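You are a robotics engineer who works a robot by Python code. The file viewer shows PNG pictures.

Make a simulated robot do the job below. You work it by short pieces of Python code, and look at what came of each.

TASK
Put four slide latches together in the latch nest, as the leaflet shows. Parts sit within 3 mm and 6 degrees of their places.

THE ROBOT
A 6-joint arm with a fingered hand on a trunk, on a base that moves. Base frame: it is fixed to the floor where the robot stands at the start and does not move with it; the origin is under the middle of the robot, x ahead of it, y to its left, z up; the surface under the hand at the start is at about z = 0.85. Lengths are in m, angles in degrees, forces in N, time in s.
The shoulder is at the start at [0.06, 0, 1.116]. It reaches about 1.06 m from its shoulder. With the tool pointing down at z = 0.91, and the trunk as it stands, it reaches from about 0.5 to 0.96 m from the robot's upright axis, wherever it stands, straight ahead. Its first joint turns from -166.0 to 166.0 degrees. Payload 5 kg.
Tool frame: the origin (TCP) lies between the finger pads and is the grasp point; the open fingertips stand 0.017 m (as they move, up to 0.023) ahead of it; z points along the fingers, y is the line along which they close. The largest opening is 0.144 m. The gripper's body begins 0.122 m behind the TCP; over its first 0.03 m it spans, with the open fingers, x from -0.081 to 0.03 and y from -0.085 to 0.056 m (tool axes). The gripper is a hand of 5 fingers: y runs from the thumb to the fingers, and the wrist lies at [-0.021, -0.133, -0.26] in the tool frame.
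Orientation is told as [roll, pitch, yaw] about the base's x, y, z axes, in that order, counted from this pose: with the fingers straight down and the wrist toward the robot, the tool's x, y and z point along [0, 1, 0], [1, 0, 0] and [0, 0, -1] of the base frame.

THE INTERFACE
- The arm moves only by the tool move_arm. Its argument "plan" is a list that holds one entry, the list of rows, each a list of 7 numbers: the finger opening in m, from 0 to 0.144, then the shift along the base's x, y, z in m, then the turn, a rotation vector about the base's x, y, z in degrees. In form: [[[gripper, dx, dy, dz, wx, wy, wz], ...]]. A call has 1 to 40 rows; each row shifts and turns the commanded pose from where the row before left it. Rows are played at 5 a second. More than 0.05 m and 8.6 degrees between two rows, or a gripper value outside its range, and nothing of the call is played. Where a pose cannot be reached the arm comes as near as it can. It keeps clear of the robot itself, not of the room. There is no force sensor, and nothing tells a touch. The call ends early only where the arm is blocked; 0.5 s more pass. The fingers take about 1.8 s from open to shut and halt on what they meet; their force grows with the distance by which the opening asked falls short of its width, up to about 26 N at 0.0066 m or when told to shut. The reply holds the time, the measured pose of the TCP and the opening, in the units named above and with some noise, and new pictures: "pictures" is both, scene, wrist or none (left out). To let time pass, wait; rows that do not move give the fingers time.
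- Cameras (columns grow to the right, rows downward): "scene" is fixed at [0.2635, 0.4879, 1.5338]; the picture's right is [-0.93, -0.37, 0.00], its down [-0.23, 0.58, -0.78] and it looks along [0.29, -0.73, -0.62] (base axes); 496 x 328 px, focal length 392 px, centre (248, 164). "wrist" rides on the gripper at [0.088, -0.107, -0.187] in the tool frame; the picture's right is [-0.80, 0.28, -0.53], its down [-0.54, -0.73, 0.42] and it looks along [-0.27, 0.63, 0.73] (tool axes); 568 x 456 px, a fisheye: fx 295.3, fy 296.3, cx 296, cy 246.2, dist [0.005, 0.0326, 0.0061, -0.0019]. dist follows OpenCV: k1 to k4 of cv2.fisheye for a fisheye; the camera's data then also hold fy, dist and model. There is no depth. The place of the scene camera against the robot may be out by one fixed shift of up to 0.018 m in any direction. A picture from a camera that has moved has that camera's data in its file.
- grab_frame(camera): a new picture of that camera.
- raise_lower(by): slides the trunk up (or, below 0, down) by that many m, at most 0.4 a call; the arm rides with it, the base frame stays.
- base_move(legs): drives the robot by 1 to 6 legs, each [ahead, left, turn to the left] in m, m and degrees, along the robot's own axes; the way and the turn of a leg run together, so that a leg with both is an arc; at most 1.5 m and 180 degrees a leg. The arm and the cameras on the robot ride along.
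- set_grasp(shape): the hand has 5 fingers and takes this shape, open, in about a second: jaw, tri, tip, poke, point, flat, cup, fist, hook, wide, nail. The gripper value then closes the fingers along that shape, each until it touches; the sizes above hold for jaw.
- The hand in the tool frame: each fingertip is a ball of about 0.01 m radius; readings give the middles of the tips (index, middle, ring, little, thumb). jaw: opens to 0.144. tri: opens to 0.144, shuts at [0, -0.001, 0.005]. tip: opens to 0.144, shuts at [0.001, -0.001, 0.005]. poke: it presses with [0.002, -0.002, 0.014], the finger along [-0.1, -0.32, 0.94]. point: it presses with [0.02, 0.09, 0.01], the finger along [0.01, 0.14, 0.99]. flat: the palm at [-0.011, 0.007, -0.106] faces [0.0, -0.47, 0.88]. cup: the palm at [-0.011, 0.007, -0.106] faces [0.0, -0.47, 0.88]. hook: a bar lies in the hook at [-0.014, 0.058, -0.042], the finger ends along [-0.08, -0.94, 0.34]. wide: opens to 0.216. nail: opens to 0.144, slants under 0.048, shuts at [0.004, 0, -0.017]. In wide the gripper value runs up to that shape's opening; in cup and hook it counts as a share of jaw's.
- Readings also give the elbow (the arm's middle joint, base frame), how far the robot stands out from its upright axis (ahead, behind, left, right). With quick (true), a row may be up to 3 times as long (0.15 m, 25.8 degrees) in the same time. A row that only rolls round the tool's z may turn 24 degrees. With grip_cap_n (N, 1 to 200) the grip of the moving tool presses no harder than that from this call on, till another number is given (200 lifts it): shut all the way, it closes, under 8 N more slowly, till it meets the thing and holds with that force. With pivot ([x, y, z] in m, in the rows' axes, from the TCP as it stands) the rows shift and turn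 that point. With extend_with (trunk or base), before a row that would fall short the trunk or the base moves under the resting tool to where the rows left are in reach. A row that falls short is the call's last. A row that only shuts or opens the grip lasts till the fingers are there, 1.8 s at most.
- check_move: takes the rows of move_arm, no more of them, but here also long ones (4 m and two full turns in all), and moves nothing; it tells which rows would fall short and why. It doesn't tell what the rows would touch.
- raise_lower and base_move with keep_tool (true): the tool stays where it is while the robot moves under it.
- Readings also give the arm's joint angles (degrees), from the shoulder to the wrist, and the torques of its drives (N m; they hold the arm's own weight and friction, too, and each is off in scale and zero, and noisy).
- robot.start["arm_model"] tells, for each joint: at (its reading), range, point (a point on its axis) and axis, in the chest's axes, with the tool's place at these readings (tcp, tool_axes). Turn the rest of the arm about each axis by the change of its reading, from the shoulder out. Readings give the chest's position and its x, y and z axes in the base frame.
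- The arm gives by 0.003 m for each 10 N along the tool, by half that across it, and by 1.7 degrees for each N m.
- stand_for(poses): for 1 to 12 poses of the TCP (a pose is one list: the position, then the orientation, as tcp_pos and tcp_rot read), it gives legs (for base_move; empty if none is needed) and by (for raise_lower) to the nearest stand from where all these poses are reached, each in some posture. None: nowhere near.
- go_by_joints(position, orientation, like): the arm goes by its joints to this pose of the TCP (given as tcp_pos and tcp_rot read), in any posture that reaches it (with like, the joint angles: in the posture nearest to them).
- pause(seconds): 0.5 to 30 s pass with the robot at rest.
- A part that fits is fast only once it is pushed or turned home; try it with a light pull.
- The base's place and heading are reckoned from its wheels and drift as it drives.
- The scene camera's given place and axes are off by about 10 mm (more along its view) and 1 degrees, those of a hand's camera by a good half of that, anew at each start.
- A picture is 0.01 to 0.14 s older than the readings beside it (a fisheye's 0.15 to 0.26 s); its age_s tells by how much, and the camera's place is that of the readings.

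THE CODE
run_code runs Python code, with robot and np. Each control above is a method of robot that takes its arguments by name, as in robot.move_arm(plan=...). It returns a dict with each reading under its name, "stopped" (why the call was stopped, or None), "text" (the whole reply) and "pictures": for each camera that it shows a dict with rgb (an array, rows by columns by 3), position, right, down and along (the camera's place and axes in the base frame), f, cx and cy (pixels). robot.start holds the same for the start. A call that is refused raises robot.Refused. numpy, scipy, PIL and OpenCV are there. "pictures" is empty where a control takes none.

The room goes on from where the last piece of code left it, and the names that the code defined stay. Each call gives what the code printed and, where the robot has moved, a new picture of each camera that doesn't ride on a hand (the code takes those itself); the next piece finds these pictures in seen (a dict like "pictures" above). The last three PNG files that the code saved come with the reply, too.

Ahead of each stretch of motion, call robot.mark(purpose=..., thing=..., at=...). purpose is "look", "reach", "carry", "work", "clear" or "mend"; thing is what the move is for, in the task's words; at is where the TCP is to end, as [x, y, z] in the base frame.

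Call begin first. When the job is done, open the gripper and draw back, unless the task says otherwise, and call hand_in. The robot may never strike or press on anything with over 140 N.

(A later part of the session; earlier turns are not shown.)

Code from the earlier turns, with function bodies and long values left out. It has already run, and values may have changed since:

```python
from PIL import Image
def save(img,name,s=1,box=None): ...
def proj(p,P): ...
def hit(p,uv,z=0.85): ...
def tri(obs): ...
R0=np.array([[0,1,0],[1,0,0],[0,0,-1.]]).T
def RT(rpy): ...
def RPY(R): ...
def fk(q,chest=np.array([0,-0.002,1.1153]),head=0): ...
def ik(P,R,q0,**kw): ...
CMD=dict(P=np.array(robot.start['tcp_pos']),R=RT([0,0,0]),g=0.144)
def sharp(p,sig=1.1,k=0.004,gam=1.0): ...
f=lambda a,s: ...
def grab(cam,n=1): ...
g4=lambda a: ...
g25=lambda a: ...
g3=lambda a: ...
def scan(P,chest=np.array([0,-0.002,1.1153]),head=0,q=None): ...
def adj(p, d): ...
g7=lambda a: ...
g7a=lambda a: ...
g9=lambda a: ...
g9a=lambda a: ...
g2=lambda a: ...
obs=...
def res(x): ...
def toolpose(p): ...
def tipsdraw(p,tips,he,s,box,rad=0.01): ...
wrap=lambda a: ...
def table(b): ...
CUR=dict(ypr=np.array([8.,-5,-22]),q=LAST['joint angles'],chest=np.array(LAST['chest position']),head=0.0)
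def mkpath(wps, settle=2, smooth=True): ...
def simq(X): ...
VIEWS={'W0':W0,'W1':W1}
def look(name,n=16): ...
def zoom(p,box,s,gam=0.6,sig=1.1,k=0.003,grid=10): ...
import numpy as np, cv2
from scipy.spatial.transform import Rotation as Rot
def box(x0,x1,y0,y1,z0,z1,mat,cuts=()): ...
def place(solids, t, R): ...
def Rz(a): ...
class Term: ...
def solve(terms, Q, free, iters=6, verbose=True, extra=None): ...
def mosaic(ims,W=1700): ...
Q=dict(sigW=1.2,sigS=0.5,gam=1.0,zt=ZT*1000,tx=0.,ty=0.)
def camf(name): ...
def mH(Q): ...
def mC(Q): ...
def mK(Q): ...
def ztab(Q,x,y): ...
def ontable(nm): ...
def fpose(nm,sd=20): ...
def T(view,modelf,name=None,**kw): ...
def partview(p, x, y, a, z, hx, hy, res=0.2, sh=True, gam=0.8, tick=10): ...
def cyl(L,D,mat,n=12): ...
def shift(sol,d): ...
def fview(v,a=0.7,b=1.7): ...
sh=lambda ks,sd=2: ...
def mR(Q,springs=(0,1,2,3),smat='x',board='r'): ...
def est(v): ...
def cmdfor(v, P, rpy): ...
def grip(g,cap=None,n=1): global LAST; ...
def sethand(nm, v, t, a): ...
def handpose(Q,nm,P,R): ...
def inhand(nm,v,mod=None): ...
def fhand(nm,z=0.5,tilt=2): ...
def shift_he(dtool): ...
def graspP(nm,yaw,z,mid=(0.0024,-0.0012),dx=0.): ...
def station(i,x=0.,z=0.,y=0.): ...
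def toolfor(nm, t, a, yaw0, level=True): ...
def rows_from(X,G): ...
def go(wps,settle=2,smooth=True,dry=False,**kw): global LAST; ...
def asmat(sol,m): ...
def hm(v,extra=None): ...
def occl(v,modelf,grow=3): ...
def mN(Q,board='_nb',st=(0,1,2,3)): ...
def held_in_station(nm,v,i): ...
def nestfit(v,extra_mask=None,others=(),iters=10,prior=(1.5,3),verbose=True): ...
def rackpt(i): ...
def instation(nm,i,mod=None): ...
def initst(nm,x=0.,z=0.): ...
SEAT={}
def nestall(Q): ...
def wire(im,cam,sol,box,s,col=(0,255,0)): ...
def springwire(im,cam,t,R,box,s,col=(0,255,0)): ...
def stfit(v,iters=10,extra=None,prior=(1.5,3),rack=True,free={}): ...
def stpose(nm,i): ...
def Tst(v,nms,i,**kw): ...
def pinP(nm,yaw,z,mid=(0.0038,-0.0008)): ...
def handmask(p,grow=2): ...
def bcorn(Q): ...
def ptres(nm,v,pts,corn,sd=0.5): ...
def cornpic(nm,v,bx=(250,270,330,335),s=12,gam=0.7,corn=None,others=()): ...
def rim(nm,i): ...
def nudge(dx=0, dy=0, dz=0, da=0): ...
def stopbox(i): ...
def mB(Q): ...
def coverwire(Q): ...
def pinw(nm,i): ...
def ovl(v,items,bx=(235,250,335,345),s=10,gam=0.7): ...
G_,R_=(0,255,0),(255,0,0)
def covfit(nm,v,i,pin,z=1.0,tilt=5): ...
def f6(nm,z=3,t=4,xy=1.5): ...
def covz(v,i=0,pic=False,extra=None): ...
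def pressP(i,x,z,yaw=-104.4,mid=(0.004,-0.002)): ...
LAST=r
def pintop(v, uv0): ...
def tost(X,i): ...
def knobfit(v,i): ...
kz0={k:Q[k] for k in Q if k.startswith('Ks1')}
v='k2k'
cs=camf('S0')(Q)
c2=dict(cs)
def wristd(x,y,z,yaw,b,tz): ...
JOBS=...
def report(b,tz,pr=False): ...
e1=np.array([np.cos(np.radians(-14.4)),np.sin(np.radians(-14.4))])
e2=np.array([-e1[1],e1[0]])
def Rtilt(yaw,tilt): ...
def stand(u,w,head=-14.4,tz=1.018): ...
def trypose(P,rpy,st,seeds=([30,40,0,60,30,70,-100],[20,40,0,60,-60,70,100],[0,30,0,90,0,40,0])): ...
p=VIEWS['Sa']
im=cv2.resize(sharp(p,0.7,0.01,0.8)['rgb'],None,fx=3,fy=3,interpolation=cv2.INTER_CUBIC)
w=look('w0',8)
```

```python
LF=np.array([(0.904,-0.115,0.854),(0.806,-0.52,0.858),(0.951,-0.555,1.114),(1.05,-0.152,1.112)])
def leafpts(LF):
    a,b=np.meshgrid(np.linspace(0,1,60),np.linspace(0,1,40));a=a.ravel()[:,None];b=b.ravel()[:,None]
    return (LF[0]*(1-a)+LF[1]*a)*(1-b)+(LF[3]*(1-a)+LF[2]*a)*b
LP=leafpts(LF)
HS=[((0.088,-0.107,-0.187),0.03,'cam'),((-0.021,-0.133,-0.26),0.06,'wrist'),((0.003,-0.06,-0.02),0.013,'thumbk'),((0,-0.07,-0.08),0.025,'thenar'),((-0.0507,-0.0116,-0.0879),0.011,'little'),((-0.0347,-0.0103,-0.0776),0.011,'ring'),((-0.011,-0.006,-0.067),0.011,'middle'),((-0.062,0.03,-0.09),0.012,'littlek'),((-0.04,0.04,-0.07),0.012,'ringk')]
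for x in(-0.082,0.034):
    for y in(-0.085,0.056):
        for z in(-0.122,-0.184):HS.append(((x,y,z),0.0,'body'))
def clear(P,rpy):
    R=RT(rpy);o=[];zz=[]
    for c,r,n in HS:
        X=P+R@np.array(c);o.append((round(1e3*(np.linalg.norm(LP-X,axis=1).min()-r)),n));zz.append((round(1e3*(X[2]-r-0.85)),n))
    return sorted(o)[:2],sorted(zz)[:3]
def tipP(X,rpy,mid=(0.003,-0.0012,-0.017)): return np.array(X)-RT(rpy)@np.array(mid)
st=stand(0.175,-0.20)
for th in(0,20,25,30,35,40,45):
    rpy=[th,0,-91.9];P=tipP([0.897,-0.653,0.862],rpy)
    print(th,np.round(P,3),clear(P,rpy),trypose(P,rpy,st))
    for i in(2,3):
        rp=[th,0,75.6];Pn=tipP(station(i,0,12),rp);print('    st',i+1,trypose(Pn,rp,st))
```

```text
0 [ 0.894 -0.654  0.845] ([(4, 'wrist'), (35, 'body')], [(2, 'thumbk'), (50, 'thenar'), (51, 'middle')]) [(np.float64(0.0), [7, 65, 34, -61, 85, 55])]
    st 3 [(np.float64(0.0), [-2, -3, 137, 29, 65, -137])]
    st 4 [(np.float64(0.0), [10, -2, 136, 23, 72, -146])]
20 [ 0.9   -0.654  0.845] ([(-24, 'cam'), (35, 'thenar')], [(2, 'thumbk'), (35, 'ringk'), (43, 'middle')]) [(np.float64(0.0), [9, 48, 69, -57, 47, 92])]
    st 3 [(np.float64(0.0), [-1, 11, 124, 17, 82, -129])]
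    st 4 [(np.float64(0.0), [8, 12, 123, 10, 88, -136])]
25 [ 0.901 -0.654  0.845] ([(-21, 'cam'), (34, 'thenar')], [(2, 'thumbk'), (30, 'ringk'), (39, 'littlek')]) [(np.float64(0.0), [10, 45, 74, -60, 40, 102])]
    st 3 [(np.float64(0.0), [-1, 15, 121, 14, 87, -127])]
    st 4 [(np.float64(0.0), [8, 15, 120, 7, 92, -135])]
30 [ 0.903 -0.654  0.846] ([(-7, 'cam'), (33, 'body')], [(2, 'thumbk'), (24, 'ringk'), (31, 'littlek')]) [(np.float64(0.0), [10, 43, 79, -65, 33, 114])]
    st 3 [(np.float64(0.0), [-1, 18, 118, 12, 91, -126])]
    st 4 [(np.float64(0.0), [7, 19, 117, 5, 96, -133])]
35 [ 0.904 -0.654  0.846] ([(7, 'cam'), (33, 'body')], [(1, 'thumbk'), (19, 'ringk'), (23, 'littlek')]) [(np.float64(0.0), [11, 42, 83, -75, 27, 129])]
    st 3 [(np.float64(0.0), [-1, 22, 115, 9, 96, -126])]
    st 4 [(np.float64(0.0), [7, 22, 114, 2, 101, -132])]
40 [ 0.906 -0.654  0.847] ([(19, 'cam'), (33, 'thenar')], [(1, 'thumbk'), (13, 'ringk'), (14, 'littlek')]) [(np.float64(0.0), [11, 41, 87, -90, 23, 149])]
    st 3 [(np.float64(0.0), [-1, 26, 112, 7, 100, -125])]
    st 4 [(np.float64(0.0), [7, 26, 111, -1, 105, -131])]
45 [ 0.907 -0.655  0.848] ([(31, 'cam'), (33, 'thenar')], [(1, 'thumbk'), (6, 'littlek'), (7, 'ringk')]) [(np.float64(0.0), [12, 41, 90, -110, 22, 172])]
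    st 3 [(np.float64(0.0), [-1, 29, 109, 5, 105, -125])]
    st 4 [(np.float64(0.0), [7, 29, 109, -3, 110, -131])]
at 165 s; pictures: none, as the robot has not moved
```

```python
def Rlean(yaw,th,ph): # lean th about the pinch axis, then side tilt ph about the part's long axis
    return RPY(Rz(yaw)@Rot.from_euler('y',ph,degrees=True).as_matrix()@Rot.from_euler('x',th,degrees=True).as_matrix()@R0)
HS[0]=((0.088,-0.107,-0.187),0.025,'cam')
for ph in(8,12,16):
  for th in(0,10,20,25,30,35):
    rpy=[th,ph,-91.9];P=tipP([0.897,-0.653,0.864],rpy)
    R=RT(rpy);print(ph,th,'wrist',np.round(P+R@np.array(HS[1][0]),3),clear(P,rpy),trypose(P,rpy,st)[0][1],round(float(trypose(P,rpy,st)[0][0]),3),trypose(tipP(station(2,0,14),[th,ph,75.6]),[th,ph,75.6],st)[0][1])
```

```text
8 0 wrist [ 0.876 -0.556  1.123] ([(10, 'wrist'), (42, 'cam')], [(12, 'thumbk'), (49, 'ringk'), (53, 'middle')]) [9, 76, 12, -57, 98, 40] 0.0 [-7, -5, 136, 22, 60, -124]
8 10 wrist [ 0.834 -0.553  1.115] ([(14, 'cam'), (42, 'wrist')], [(12, 'thumbk'), (41, 'ringk'), (50, 'middle')]) [10, 56, 49, -46, 68, 64] 0.0 [-7, 2, 129, 16, 70, -120]
8 20 wrist [ 0.795 -0.55   1.1  ] ([(2, 'cam'), (40, 'thenar')], [(12, 'thumbk'), (31, 'ringk'), (44, 'littlek')]) [11, 49, 64, -43, 50, 79] 0.0 [-6, 10, 123, 12, 79, -118]
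8 25 wrist [ 0.776 -0.548  1.09 ] ([(7, 'cam'), (39, 'thenar')], [(12, 'thumbk'), (26, 'ringk'), (36, 'littlek')]) [12, 46, 70, -43, 41, 87] 0.0 [-5, 13, 120, 10, 83, -117]
8 30 wrist [ 0.758 -0.545  1.079] ([(17, 'cam'), (38, 'thenar')], [(12, 'thumbk'), (20, 'ringk'), (28, 'littlek')]) [12, 44, 75, -45, 33, 96] 0.0 [-5, 17, 117, 8, 88, -117]
8 35 wrist [ 0.742 -0.543  1.066] ([(28, 'cam'), (37, 'thenar')], [(12, 'thumbk'), (15, 'ringk'), (20, 'littlek')]) [13, 42, 80, -49, 26, 107] 0.0 [-4, 20, 114, 6, 93, -116]
12 0 wrist [ 0.876 -0.574  1.129] ([(16, 'wrist'), (45, 'cam')], [(16, 'thumbk'), (45, 'ringk'), (53, 'middle')]) [10, 76, 12, -53, 98, 38] 0.005 [-10, -5, 135, 17, 59, -117]
12 10 wrist [ 0.834 -0.571  1.121] ([(22, 'cam'), (46, 'thenar')], [(16, 'thumbk'), (37, 'ringk'), (50, 'middle')]) [12, 58, 45, -42, 71, 59] 0.0 [-9, 2, 129, 13, 68, -114]
12 20 wrist [ 0.794 -0.566  1.107] ([(16, 'cam'), (43, 'thenar')], [(16, 'thumbk'), (28, 'ringk'), (41, 'littlek')]) [13, 50, 61, -37, 52, 73] 0.0 [-8, 9, 122, 9, 78, -113]
12 25 wrist [ 0.775 -0.564  1.097] ([(21, 'cam'), (42, 'thenar')], [(16, 'thumbk'), (23, 'ringk'), (33, 'littlek')]) [13, 47, 68, -35, 43, 80] 0.0 [-7, 13, 119, 7, 82, -112]
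12 30 wrist [ 0.758 -0.561  1.086] ([(29, 'cam'), (41, 'thenar')], [(16, 'thumbk'), (17, 'ringk'), (26, 'littlek')]) [14, 45, 73, -35, 35, 87] 0.0 [-7, 16, 117, 5, 87, -112]
12 35 wrist [ 0.741 -0.557  1.073] ([(38, 'cam'), (40, 'thenar')], [(12, 'ringk'), (16, 'thumbk'), (18, 'littlek')]) [14, 43, 78, -37, 27, 96] 0.0 [-6, 20, 114, 4, 91, -111]
16 0 wrist [ 0.875 -0.593  1.134] ([(26, 'wrist'), (51, 'cam')], [(20, 'thumbk'), (42, 'ringk'), (52, 'middle')]) [12, 75, 12, -49, 99, 36] 0.009 [-13, -5, 134, 12, 57, -110]
16 10 wrist [ 0.833 -0.589  1.126] ([(33, 'cam'), (50, 'thenar')], [(20, 'thumbk'), (34, 'ringk'), (49, 'middle')]) [13, 60, 40, -38, 75, 53] 0.0 [-12, 2, 128, 9, 67, -108]
16 20 wrist [ 0.794 -0.584  1.112] ([(30, 'cam'), (47, 'thenar')], [(20, 'thumbk'), (24, 'ringk'), (38, 'littlek')]) [14, 51, 58, -31, 55, 67] 0.0 [-10, 9, 122, 6, 77, -107]
16 25 wrist [ 0.775 -0.58   1.102] ([(35, 'cam'), (46, 'thenar')], [(19, 'ringk'), (20, 'thumbk'), (31, 'littlek')]) [14, 48, 65, -29, 46, 73] 0.0 [-9, 13, 119, 4, 81, -107]
16 30 wrist [ 0.757 -0.576  1.091] ([(42, 'cam'), (45, 'thenar')], [(14, 'ringk'), (20, 'thumbk'), (23, 'littlek')]) [15, 45, 71, -27, 37, 79] 0.0 [-9, 16, 116, 3, 86, -107]
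16 35 wrist [ 0.741 -0.572  1.078] ([(44, 'thenar'), (50, 'cam')], [(9, 'ringk'), (15, 'littlek'), (20, 'thumbk')]) [15, 43, 76, -26, 29, 86] 0.0 [-8, 19, 113, 1, 90, -107]
at 165 s; pictures: none, as the robot has not moved
```

```python
def pathq(X,q0,st):
    q=np.array(q0,float);o=[];E=[]
    for x in X:
        q,e=ik(x[:3],RT(x[3:]),q,**st);o.append(q[[0,1,3,4,5,6]]);E.append(e)
    return np.array(o),np.array(E)
def lin(a,b,n): return np.array(a)+(np.array(b)-np.array(a))*np.linspace(0,1,n)[:,None]
for w_ in(-0.2,-0.25):
  st=stand(0.175,w_)
  for th in(-45,-50,-55,-60):
    a=np.r_[station(3,0,50),th,0,-104.4];b=np.r_[0.897,-0.653,0.89,th,0,-271.9]
    o,E=pathq(lin(a,b,24),[-23,30,0,105,-64,127,56],st)
    print(w_,th,'err',E.max().round(3),'maxstep',np.abs(np.diff(o,axis=0)).max(0).round(),'q7max',o[:,5].max().round(),'q6min',o[:,4].min().round(),'end',o[-1].round())
st=stand(0.175,-0.2)
a=np.r_[station(3,0,50),-55,0,-104.4];b=np.r_[0.897,-0.653,0.89,-55,0,-271.9]
o,E=pathq(lin(a,b,24),[-23,30,0,105,-64,127,56],st);print(np.c_[o,E*1e3].round())
```

```text
-0.2 -45 err 0.025 maxstep [ 5.  6. 12. 13. 13. 15.] q7max 172.0 q6min 102.0 end [ 30.  69.  29.  25. 102. 172.]
-0.2 -50 err 0.032 maxstep [ 5. 18. 34. 13. 23. 15.] q7max 167.0 q6min 98.0 end [ 31.  66.  36.  30.  98. 167.]
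-0.2 -55 err 0.04 maxstep [ 5.  6. 10. 16. 19. 15.] q7max 160.0 q6min 95.0 end [ 31.  63.  44.  36.  95. 160.]
-0.2 -60 err 0.049 maxstep [ 5.  6. 10. 14. 16. 15.] q7max 153.0 q6min 93.0 end [ 32.  62.  49.  41.  93. 153.]
-0.25 -45 err 0.018 maxstep [ 5.  4.  6. 13. 12. 15.] q7max 172.0 q6min 94.0 end [ 27.  61.  44.  30.  94. 172.]
-0.25 -50 err 0.025 maxstep [ 5.  4.  6. 14. 13. 15.] q7max 167.0 q6min 90.0 end [ 27.  59.  50.  35.  90. 167.]
-0.25 -55 err 0.033 maxstep [ 5.  4.  6. 15. 14. 16.] q7max 160.0 q6min 88.0 end [ 28.  57.  55.  41.  88. 160.]
-0.25 -60 err 0.042 maxstep [ 5.  4.  7. 17. 16. 17.] q7max 152.0 q6min 87.0 end [ 29.  56.  60.  46.  87. 152.]
[[-22.  30.  98. -77. 145.  38.   0.]
 [-17.  33.  93. -80. 150.  35.   0.]
 [-12.  37.  88. -83. 157.  31.   0.]
 [ -8.  39.  84. -87. 164.  26.   2.]
 [ -4.  41.  81. -84. 164.  29.  11.]
 [  0.  42.  78. -81. 164.  32.  19.]
 [  4.  43.  75. -77. 164.  36.  26.]
 [  7.  45.  72. -72. 164.  40.  32.]
 [ 11.  46.  69. -67. 164.  45.  36.]
 [ 14.  48.  66. -62. 164.  50.  39.]
 [ 17.  50.  63. -57. 164.  55.  40.]
 [ 19.  52.  60. -52. 164.  61.  39.]
 [ 22.  54.  56. -46. 164.  67.  37.]
 [ 24.  57.  52. -41. 164.  73.  32.]
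 [ 26.  60.  47. -36. 164.  79.  27.]
 [ 27.  64.  41. -31. 164.  86.  20.]
 [ 28.  68.  33. -26. 164.  93.  12.]
 [ 30.  74.  23. -21. 164. 102.   4.]
 [ 30.  79.  15. -11. 157. 116.   0.]
 [ 31.  74.  25.   5. 138. 130.   0.]
 [ 32.  70.  31.  15. 126. 140.   0.]
 [ 32.  68.  36.  23. 115. 147.   0.]
 [ 32.  65.  40.  30. 105. 154.   0.]
 [ 31.  63.  44.  36.  95. 160.   0.]]
at 165 s; pictures: none, as the robot has not moved
```

```python
for (u_,w_) in((0.19,-0.25),(0.19,-0.30),(0.165,-0.35),(0.145,-0.40),(0.135,-0.45)):
  for tz in(1.018,):
    st=stand(u_,w_,tz=tz)
    for th in(-10,-15,-20,-25,-30):
        row=[]
        for ph in(-8,0,8):
            rpy=[th,ph,88.1];P=tipP([0.897,-0.653,0.864],rpy)
            q,e=ik(P,RT(rpy),[25,60,0,40,50,80,-160],**st);row.append((round(e*1e3),q[[3,6]].round().astype(int).tolist()))
        print(u_,w_,th,row)
```

```text
0.19 -0.25 -10 [(56, [12, -162]), (47, [12, -161]), (37, [12, -159])]
0.19 -0.25 -15 [(46, [12, -164]), (36, [12, -163]), (27, [12, -162])]
0.19 -0.25 -20 [(35, [12, -166]), (26, [12, -166]), (16, [12, -164])]
0.19 -0.25 -25 [(26, [12, -169]), (16, [12, -168]), (7, [12, -167])]
0.19 -0.25 -30 [(16, [12, -172]), (7, [12, -171]), (0, [25, -171])]
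0.19 -0.3 -10 [(46, [12, -159]), (37, [12, -158]), (29, [12, -156])]
0.19 -0.3 -15 [(35, [12, -161]), (27, [12, -160]), (18, [12, -159])]
0.19 -0.3 -20 [(25, [12, -164]), (16, [12, -163]), (8, [12, -161])]
0.19 -0.3 -25 [(15, [12, -166]), (6, [12, -165]), (0, [24, -164])]
0.19 -0.3 -30 [(5, [12, -169]), (0, [27, -170]), (0, [39, -169])]
0.165 -0.35 -10 [(51, [12, -154]), (43, [12, -152]), (36, [12, -151])]
0.165 -0.35 -15 [(40, [12, -156]), (32, [12, -155]), (25, [12, -153])]
0.165 -0.35 -20 [(29, [12, -158]), (22, [12, -157]), (14, [12, -156])]
0.165 -0.35 -25 [(19, [12, -161]), (11, [12, -160]), (4, [12, -159])]
0.165 -0.35 -30 [(8, [12, -164]), (1, [12, -163]), (0, [32, -163])]
0.145 -0.4 -10 [(55, [12, -149]), (49, [12, -147]), (43, [12, -146])]
0.145 -0.4 -15 [(44, [12, -151]), (37, [12, -150]), (31, [12, -148])]
0.145 -0.4 -20 [(33, [12, -154]), (26, [12, -152]), (20, [12, -151])]
0.145 -0.4 -25 [(22, [12, -156]), (16, [12, -155]), (9, [12, -154])]
0.145 -0.4 -30 [(11, [12, -159]), (5, [12, -158]), (0, [20, -158])]
0.135 -0.45 -10 [(56, [12, -145]), (50, [12, -143]), (45, [12, -141])]
0.135 -0.45 -15 [(44, [12, -147]), (39, [12, -146]), (34, [12, -144])]
0.135 -0.45 -20 [(33, [12, -150]), (28, [12, -148]), (22, [12, -146])]
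0.135 -0.45 -25 [(22, [12, -152]), (16, [12, -151]), (11, [12, -149])]
0.135 -0.45 -30 [(11, [12, -155]), (6, [12, -154]), (0, [12, -152])]
at 165 s; pictures: none, as the robot has not moved
```

```python
cam=camf('Sa')(Q)
for z in(0.2,0.3,0.35,0.4):
    print(z,[np.round(hit(cam,np.array(uv)/3.,z)[:2],3).tolist() for uv in((1165,770),(1275,795),(1155,785),(1125,980))])
print('leg foot',[np.round(hit(cam,np.array(uv)/3.,0.0)[:2],3).tolist() for uv in((937,828),(967,842),(985,815))])
for uv in((937,828),(967,842)):
    X=hit(cam,np.array(uv)/3.,0.0)[:2];print(X@e1,X@e2)
print('corner',[ (np.round(hit(cam,np.array(uv)/3.,0.85)[:2]@np.array([e1,e2]).T,3)).tolist() for uv in((1150,347),(1010,302),(625,172),(615,980))])
save(zoom(VIEWS['Sa'],(270,120,496,328),6,0.7,0.7,0.01,20),'a.png')
print(robot.stand_for(poses=[[*map(float,tipP([0.897,-0.653,0.864],[-35,0,88])),-35,0,88]]))
```

```text
0.2 [[0.096, -0.653], [-0.047, -0.666], [0.106, -0.622], [0.107, -0.322]]
0.3 [[0.109, -0.566], [-0.023, -0.577], [0.119, -0.537], [0.12, -0.259]]
0.35 [[0.116, -0.522], [-0.011, -0.533], [0.125, -0.495], [0.126, -0.228]]
0.4 [[0.123, -0.479], [0.001, -0.489], [0.131, -0.453], [0.132, -0.197]]
leg foot [[0.38, -0.588], [0.332, -0.581], [0.318, -0.638]]
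0.5148120615621047 -0.47534085324109293
0.46641800754936863 -0.48010461243529934
corner [[0.412, -0.568], [0.575, -0.566], [1.15, -0.572], [0.411, 0.308]]
{'stopped': None, 'text': 'legs: [[0.15, -0.975, 0.0]]\nby: 0.0', 'legs': [[0.15, -0.975, 0.0]], 'by': 0.0, 'pictures': {}}
at 165 s; pictures: scene, a.png
```

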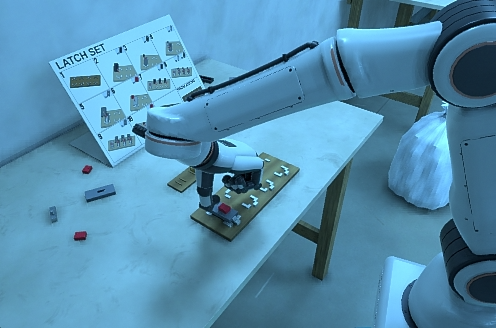

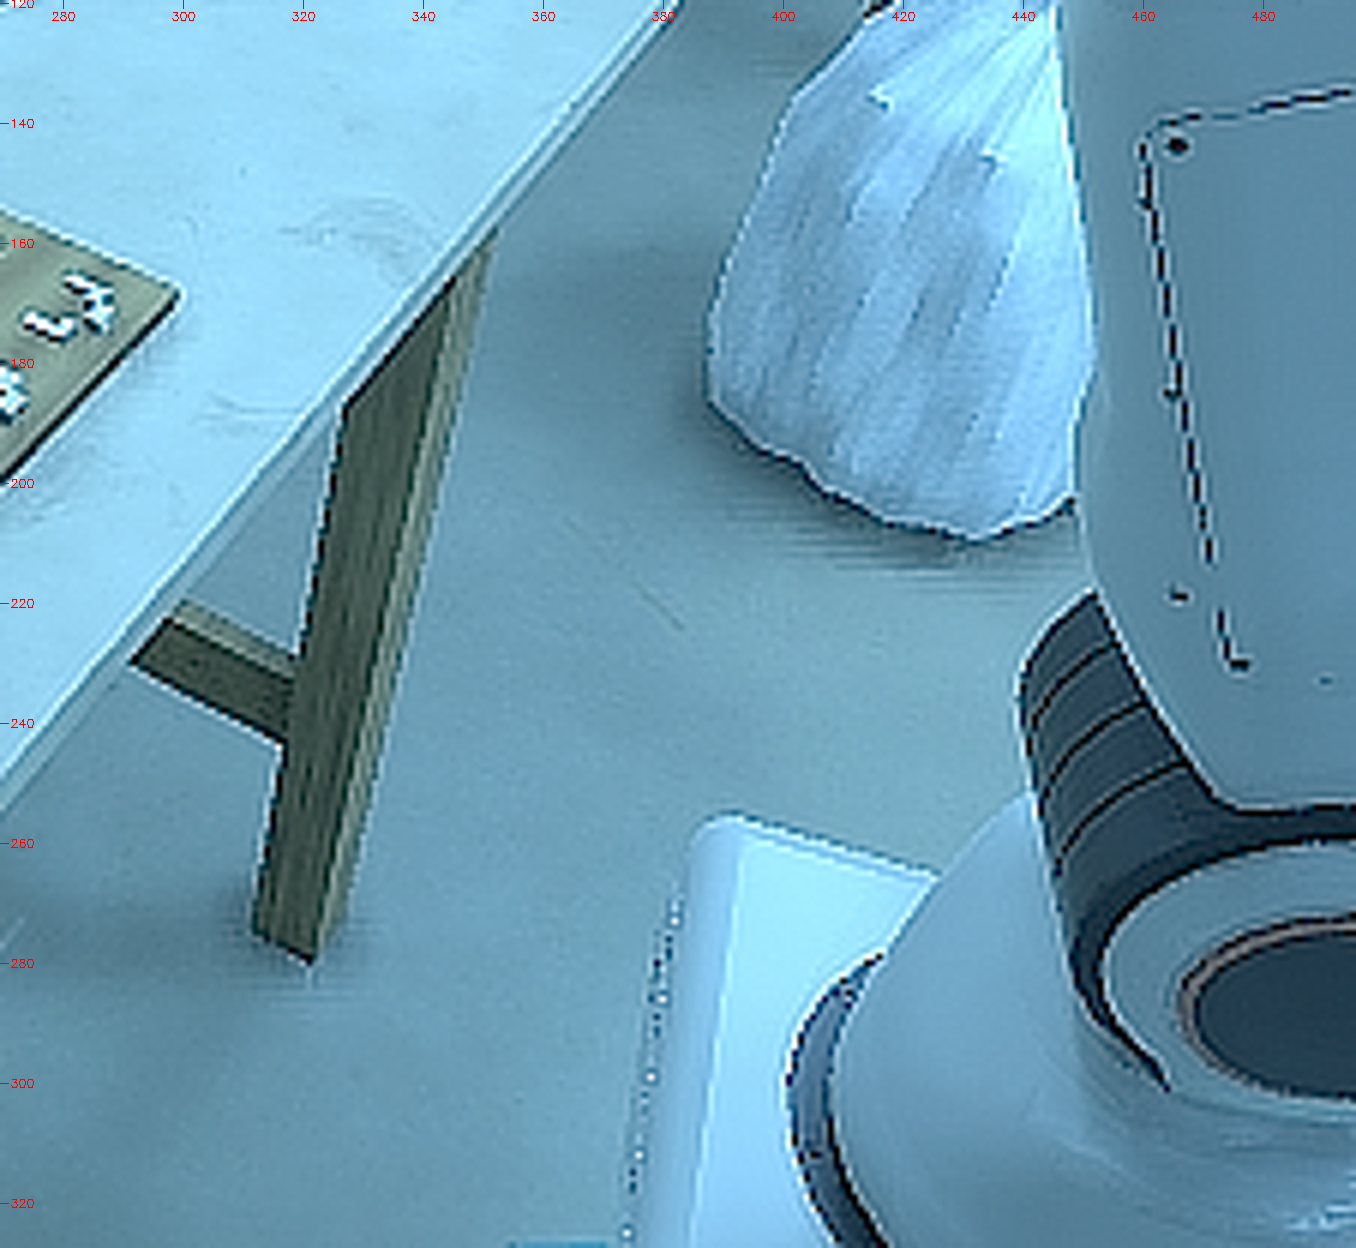

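```python
ims=[]
for v in('W0','b3a','k2a','s1a'):
    p=VIEWS[v];c=camf(v)(Q);im=cv2.resize(sharp(p,1.0,0.004,0.7)['rgb'],None,fx=1.3,fy=1.3,interpolation=cv2.INTER_CUBIC)
    for z,col in((0.05,(255,0,0)),(0.3,(0,255,0))):
        for a in np.radians(np.arange(0,360,4)):
            uv=proj(c,np.array([0.319*np.cos(a),0.319*np.sin(a),z]))*1.3
            if np.all(np.isfinite(uv)) and 0<uv[0]<738 and 0<uv[1]<592: cv2.circle(im,tuple(np.round(uv).astype(int).tolist()),1,col,-1)
    ims.append(im)
save(mosaic(ims,1480),'a.png')
```

```text
at 165 s; pictures: a.png
```

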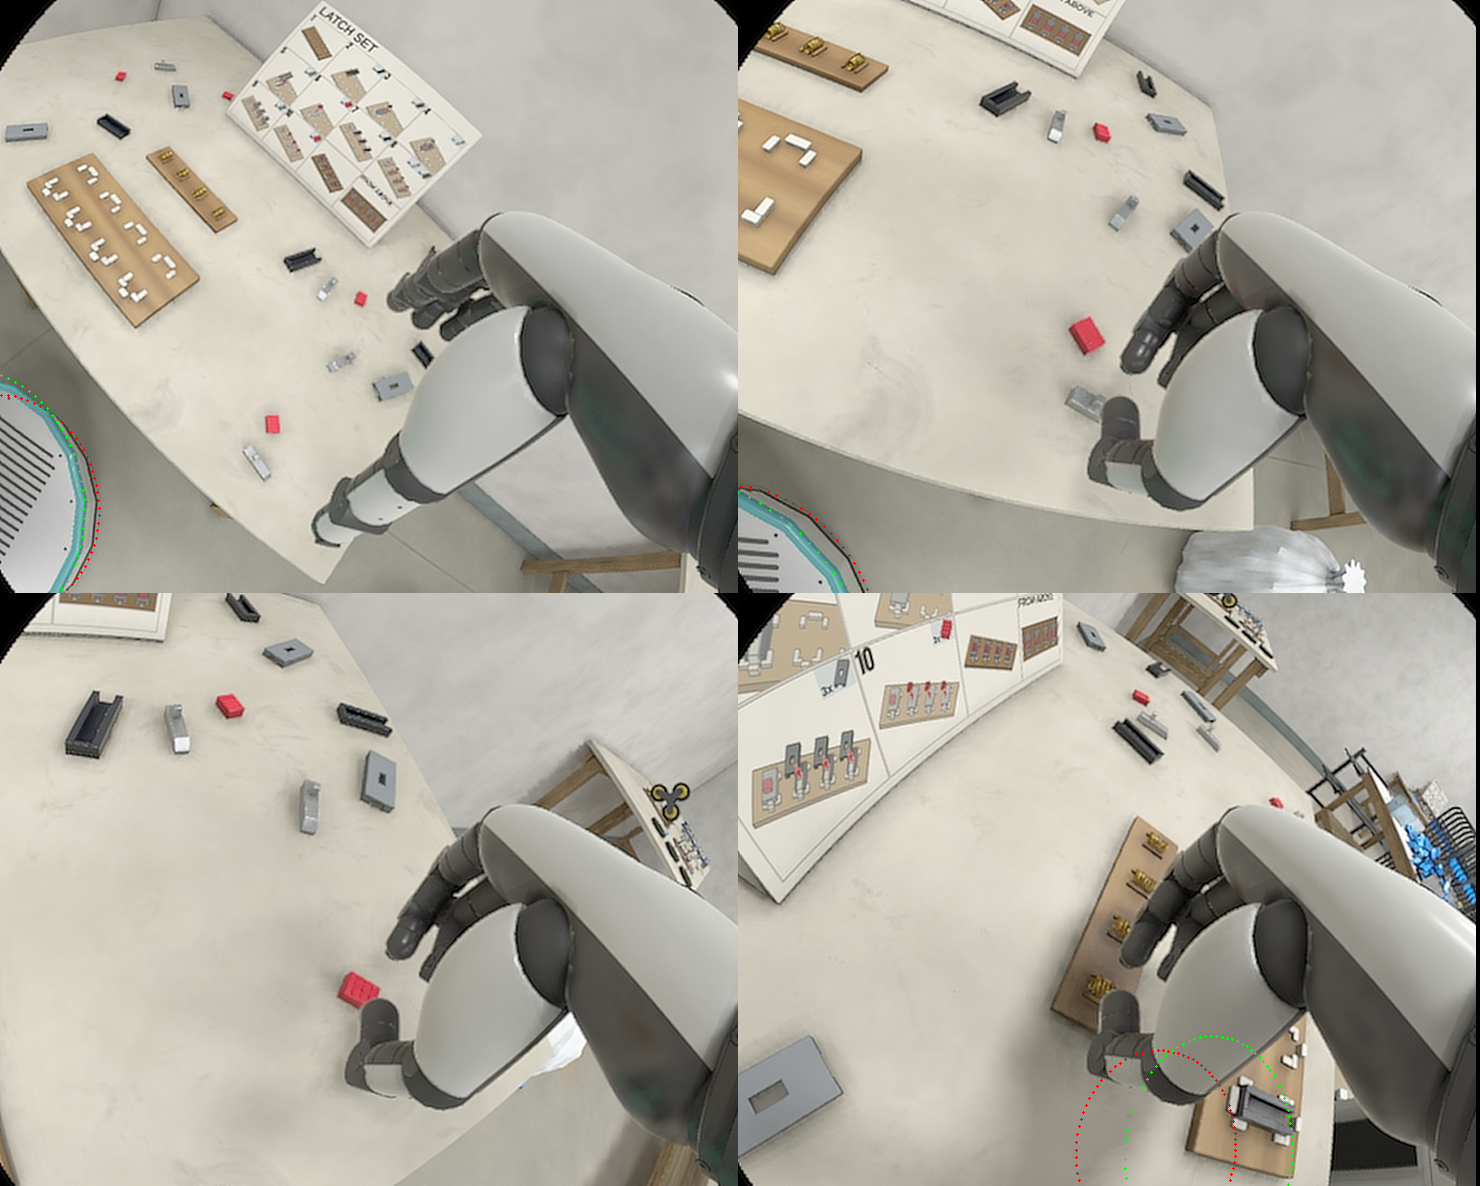

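```python
P,R=toolpose(VIEWS['w0']);cam=camf('Sa')(Q);bx=(120,95,290,230);s=8
im=zoom(VIEWS['Sa'],bx,s,0.6,0.7,0.01,20)
for c,r,n in HS:
    X=P+R@np.array(c);uv=(proj(cam,X)-bx[:2]+.5)*s;d=(X-cam['position'])@cam['along']
    cv2.circle(im,tuple(np.round(uv).astype(int).tolist()),max(3,int(r*392/d*s)),(255,255,0),1);cv2.putText(im,n,tuple(np.round(uv).astype(int).tolist()),0,.45,(255,0,0),1)
save(im,'a.png')
ims=[]
for v,k in(('Sa',3),('W0',1.3),('b3a',1.3),('w0',1.3)):
    p=VIEWS[v];c=camf(v)(Q);im=cv2.resize(sharp(p,1.0 if p.get('model') else .7,0.004,0.7)['rgb'],None,fx=k,fy=k,interpolation=cv2.INTER_CUBIC)
    for a,b in((0,1),(1,2),(2,3),(3,0)):
        for X in lin(LF[a],LF[b],25):
            uv=(proj(c,X)+.5)*k-.5
            if np.all(np.isfinite(uv)): cv2.circle(im,tuple(np.round(uv).astype(int).tolist()),1,(255,0,0),-1)
    ims.append(im[:592,:738])
save(mosaic(ims,1480),'b.png')
```

```text
at 165 s; pictures: a.png, b.png
```

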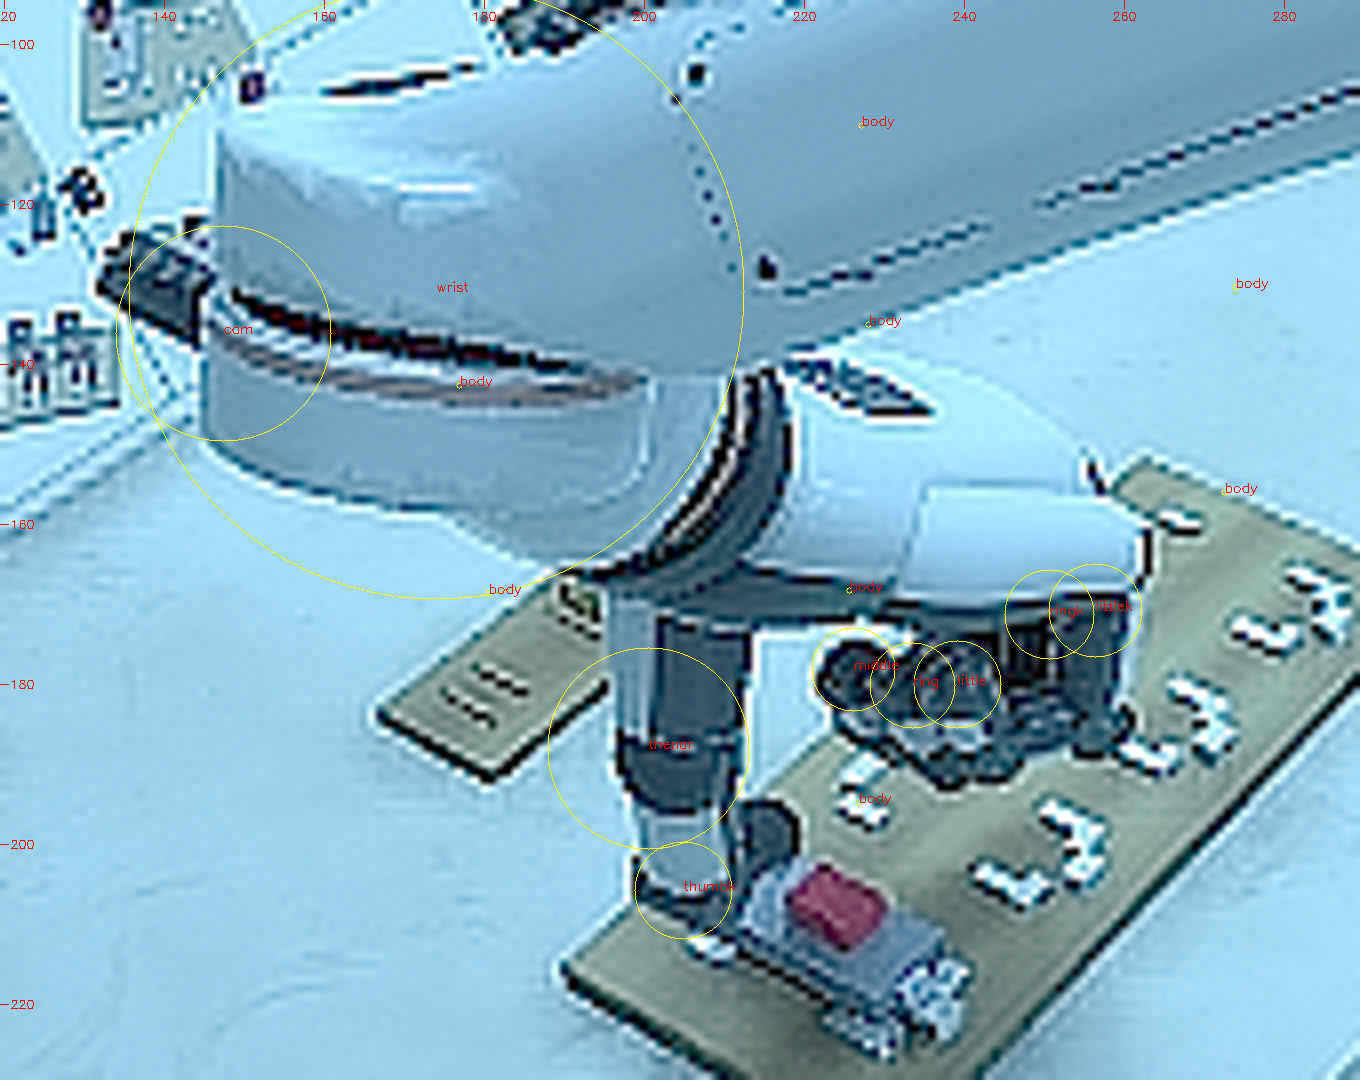

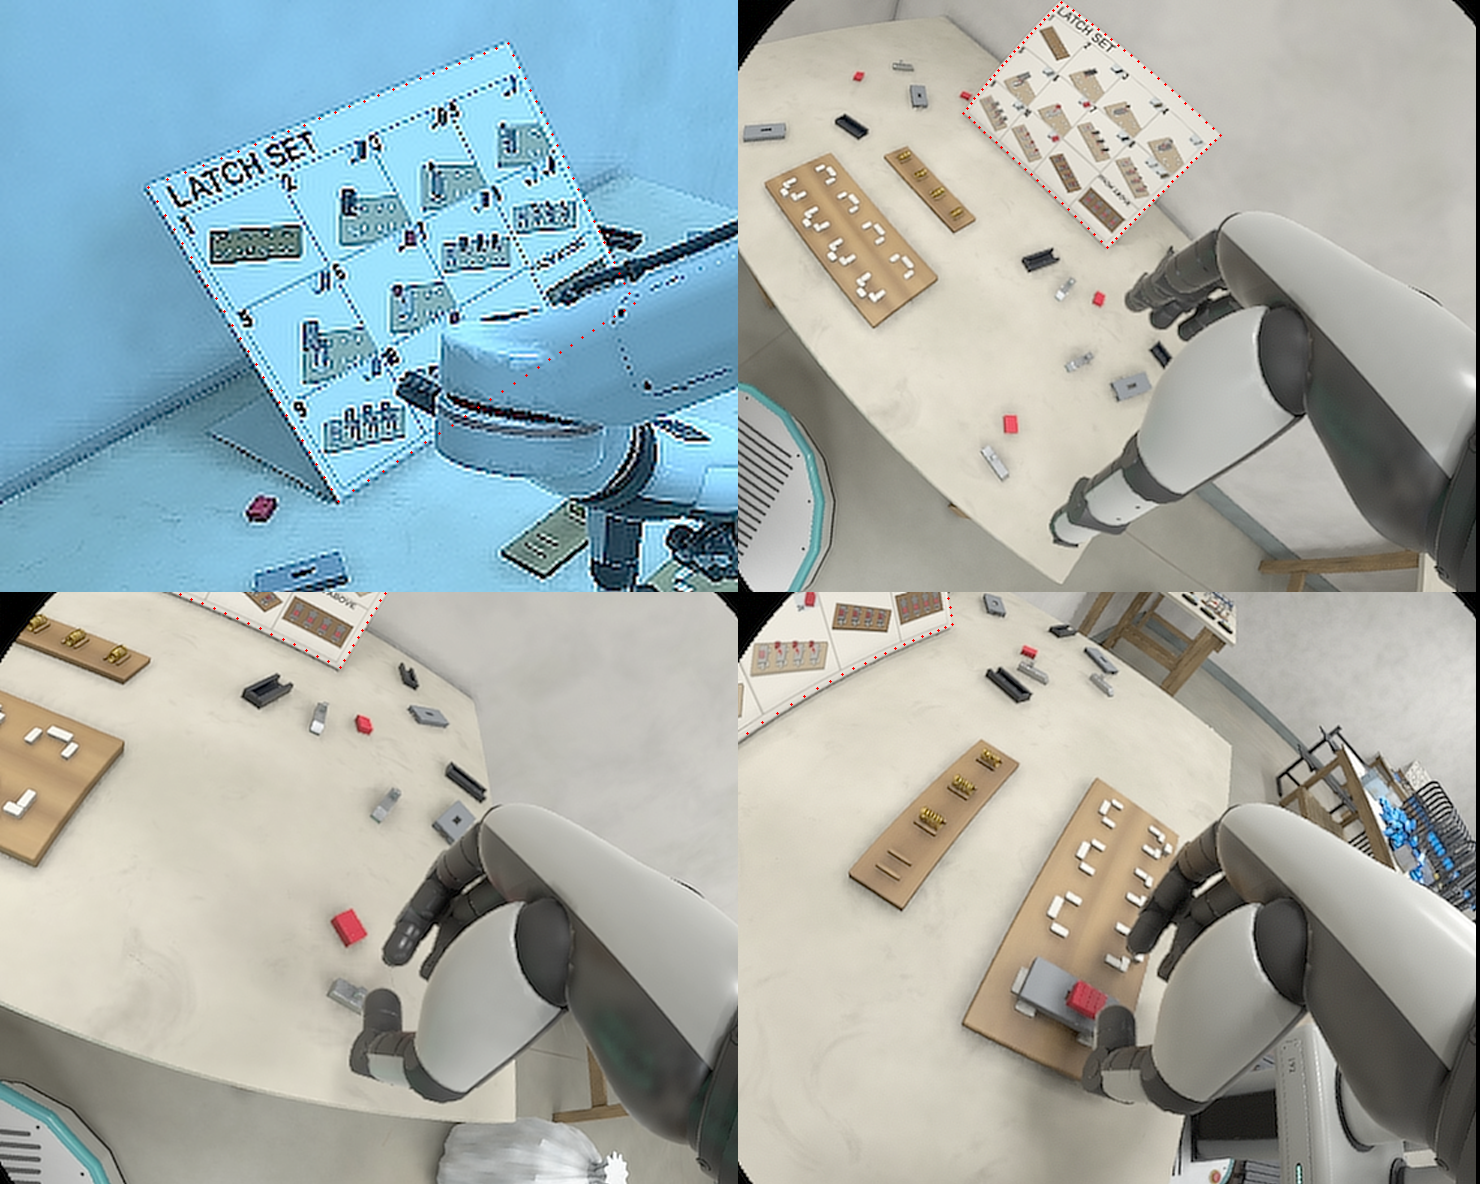

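```python
HS=[((0.088,-0.107,-0.187),0.03,'cam'),((0.05,-0.105,-0.20),0.018,'bracket'),((-0.021,-0.133,-0.26),0.056,'wrist'),((-0.021,-0.10,-0.215),0.042,'flange'),((0.003,-0.06,-0.02),0.013,'thumbk'),((0.005,-0.062,-0.08),0.025,'thenar'),((0.005,-0.062,-0.13),0.03,'thenar2'),
 ((-0.066,0.025,-0.072),0.012,'littlek'),((-0.04,0.035,-0.058),0.012,'ringk'),((-0.015,0.04,-0.052),0.012,'midk'),((0.008,0.045,-0.05),0.012,'indk')]
def setleaf():
    global LP
    fr=LF[1]+(np.array([1.09,-0.158,0.85])-LF[0]);fl=np.array([1.09,-0.158,0.85])+(LF[0]-[0.904,-0.115,0.854])
    ap=LF[1]+0.85*(LF[2]-LF[1]);al=LF[0]+0.85*(LF[3]-LF[0])
    LP=np.r_[leafpts(LF),leafpts(np.array([LF[1],fr,ap,ap])),leafpts(np.array([LF[0],fl,al,al]))]
setleaf()
st=stand(0.18,-0.22)
for ph in(8,10,12):
  for th in(0,3,5,7,10):
    rpy=[th,ph,-91.9];P=tipP([0.897,-0.653,0.866],rpy);c=clear(P,rpy)
    print(ph,th,c[0],trypose(P,rpy,st))
print()
for nm,yaw in(('H1',-120.4),('H3',-23.4),('B1',-97.6),('B2',-122.3),('B4',46.6),('C2',-42.9),('C3',-133.1),('C4',26.2),('K1',-83.4),('K3',-63),('K4',13),('S2',-104.4),('S4',-104.4),('S2',75.6),('S4',75.6)):
    P=graspP(nm,yaw,0.846);print(nm,yaw,trypose(P,[0,0,yaw],st),clear(P,[0,0,yaw])[0][:1])
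for i in(1,2,3):
    print(i,[trypose(station(i,0,z),[0,0,yw],st) for yw in(-104.4,75.6) for z in(-3,50)])
```

```text
8 0 [(11, 'bracket'), (15, 'wrist')] [(np.float64(0.0), [8, 67, 27, -55, 91, 47])]
8 3 [(9, 'bracket'), (15, 'cam')] [(np.float64(0.0), [8, 62, 37, -52, 83, 54])]
8 5 [(9, 'bracket'), (11, 'cam')] [(np.float64(0.0), [8, 59, 42, -50, 78, 58])]
8 7 [(7, 'cam'), (10, 'bracket')] [(np.float64(0.0), [8, 57, 47, -49, 74, 61])]
8 10 [(1, 'cam'), (12, 'bracket')] [(np.float64(0.0), [9, 54, 52, -47, 68, 66])]
10 0 [(17, 'wrist'), (18, 'bracket')] [(np.float64(0.0), [8, 70, 23, -54, 94, 44])]
10 3 [(16, 'bracket'), (19, 'cam')] [(np.float64(0.0), [9, 63, 35, -50, 84, 52])]
10 5 [(16, 'bracket'), (16, 'cam')] [(np.float64(0.0), [9, 60, 40, -48, 80, 55])]
10 7 [(12, 'cam'), (17, 'bracket')] [(np.float64(0.0), [9, 58, 45, -47, 75, 59])]
10 10 [(7, 'cam'), (19, 'bracket')] [(np.float64(0.0), [9, 55, 51, -45, 69, 64])]
12 0 [(21, 'wrist'), (25, 'bracket')] [(np.float64(0.0002), [9, 75, 12, -54, 101, 38])]
12 3 [(23, 'bracket'), (24, 'cam')] [(np.float64(0.0), [9, 64, 32, -48, 87, 49])]
12 5 [(21, 'cam'), (23, 'bracket')] [(np.float64(0.0), [10, 61, 38, -46, 81, 53])]
12 7 [(18, 'cam'), (24, 'bracket')] [(np.float64(0.0), [10, 59, 43, -45, 77, 56])]
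12 10 [(14, 'cam'), (26, 'bracket')] [(np.float64(0.0), [10, 55, 49, -42, 70, 61])]

H1 -120.4 [(np.float64(0.0), [-11, 28, 97, -60, 91, 105])] [(79, 'cam')]
H3 -23.4 [(np.float64(0.0), [34, 24, 103, 34, 27, -66])] [(212, 'indk')]
B1 -97.6 [(np.float64(0.0), [-5, 19, 111, -64, 68, 97])] [(119, 'cam')]
B2 -122.3 [(np.float64(0.0), [6, 16, 116, -62, 75, 104])] [(156, 'cam')]
B4 46.6 [(np.float64(0.0), [-34, 55, 52, 12, 48, -54])] [(137, 'flange')]
C2 -42.9 [(np.float64(0.0), [-44, 44, 70, -61, 70, 73])] [(57, 'midk')]
C3 -133.1 [(np.float64(0.0), [16, 26, 101, -62, 81, 100])] [(170, 'cam')]
C4 26.2 [(np.float64(0.0), [29, 50, 61, 20, 72, -107])] [(104, 'indk')]
K1 -83.4 [(np.float64(0.0), [3, 19, 110, -64, 53, 87])] [(113, 'cam')]
K3 -63 [(np.float64(0.0), [-55, 64, 35, -71, 110, 71])] [(187, 'indk')]
K4 13 [(np.float64(0.0), [-26, 46, 68, -7, 34, -11])] [(-9, 'littlek')]
S2 -104.4 [(np.float64(0.0), [-38, 30, 94, -58, 98, 109])] [(152, 'cam')]
S4 -104.4 [(np.float64(0.0), [-30, 22, 106, -59, 89, 109])] [(153, 'cam')]
S2 75.6 [(np.float64(0.0), [-10, 21, 108, 30, 63, -127])] [(128, 'littlek')]
S4 75.6 [(np.float64(0.0), [1, 20, 110, 25, 71, -137])] [(128, 'littlek')]
1 [[(np.float64(0.0), [-51, 15, 115, -52, 98, 121])], [(np.float64(0.0), [-51, 10, 112, -56, 107, 114])], [(np.float64(0.0), [-16, -2, 136, 37, 56, -125])], [(np.float64(0.0), [-16, -8, 133, 29, 63, -118])]]
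2 [[(np.float64(0.0), [-45, 7, 125, -53, 93, 120])], [(np.float64(0.0), [-45, 2, 122, -57, 102, 113])], [(np.float64(0.0), [-5, -4, 138, 31, 63, -134])], [(np.float64(0.0), [-5, -10, 135, 24, 71, -129])]]
3 [[(np.float64(0.0), [-38, 1, 133, -55, 88, 118])], [(np.float64(0.0), [-38, -5, 130, -58, 97, 109])], [(np.float64(0.0), [7, -4, 138, 24, 71, -144])], [(np.float64(0.0), [7, -10, 135, 18, 79, -140])]]
at 165 s; pictures: none, as the robot has not moved
```

```python
xy=0.18*e1+(-0.22)*e2
al=Rz(7.2)[:2,:2]@xy/0.9974
print(xy,al)
robot.mark(purpose='reach',thing='housing for latch 2',at=[0.688,-0.429,0.846])
r=robot.base_move(legs=[[float(al[0]),float(al[1]),-14.4]]);LAST=r
print(r['text'])
```

```text
[ 0.11963319 -0.25785248] [ 0.15140098 -0.24145299]
time_s: 167.0
tcp_pos: [0.6321, -0.447, 0.9211]
tcp_rot: [0.1, -0.2, -120.7]
opening: 0.034
shape: nail
fingertips: [[0.0019, 0.0294, -0.0158], [-0.011, -0.0061, -0.067], [-0.0347, -0.0103, -0.0776], [-0.0507, -0.0116, -0.0879], [0.0026, -0.03, -0.0176]]
joint angles: [-8.9, 15.2, 0.0, 104.3, -62.9, 96.2, 98.0]
joint torques: [-1.21, -24.14, -0.83, -17.24, -1.95, 0.76, -0.51]
elbow: [0.3019, -0.2865, 1.348]
trunk travel left (down, up): [-0.427, 0.163]
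robot x, y, heading: [0.1183, -0.2583, -14.2]
stands out: [0.683, 0.319, 0.319, 0.319]
chest position: [0.1173, -0.257, 1.0173]
chest axes: [[0.9689, -0.2474, -0.001], [0.2474, 0.9689, -0.0005], [0.0011, 0.0002, 1.0]]
at 167 s; pictures: scene
```

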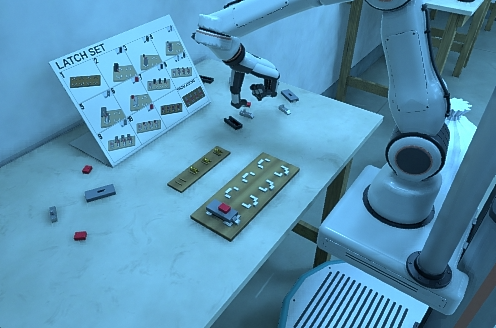

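```python
b0=np.array([-0.0004,-0.0004,0]);b1=np.array([0.1183,-0.2583,0]);h=-14.25
CMD['P']=Rz(h)@(CMD['P']-b0)+b1;CMD['R']=Rz(h)@CMD['R'];CUR['ypr']=CUR['ypr']+[0,0,h]
CUR['q']=r['joint angles'];CUR['chest']=np.array(r['chest position']);CUR['head']=-14.25
print(CMD['P'],CUR['ypr'],fk(CUR['q'],CUR['chest'],CUR['head'])[0])
Qold=dict(Q);LFold=LF.copy()
look('m0',16);VIEWS['Sb']=grab('scene',12);print(VIEWS['Sb']['position'])
v='m0';bx=(60,60,400,400);s=4
save(ovl(v,[(ontable(n),G_) for n in('H1','B1','K1','B2','C3','H3','C4','H4')],bx,s),'a.png')
save(zoom(VIEWS['Sb'],(160,40,340,260),6,0.8,0.7,0.01,20),'b.png')
```

```text
[ 0.63387892 -0.44672077  0.9208768 ] [ 2.07937916e-01 -2.37800789e-02 -1.20279816e+02] [ 0.63073205 -0.4449533   0.92128537]
m0 tool by camera [ 0.6327 -0.4454  0.9223] [   0.22   -0.13 -120.69]
[0.2635 0.4879 1.5338]
at 167 s; pictures: a.png, b.png
```

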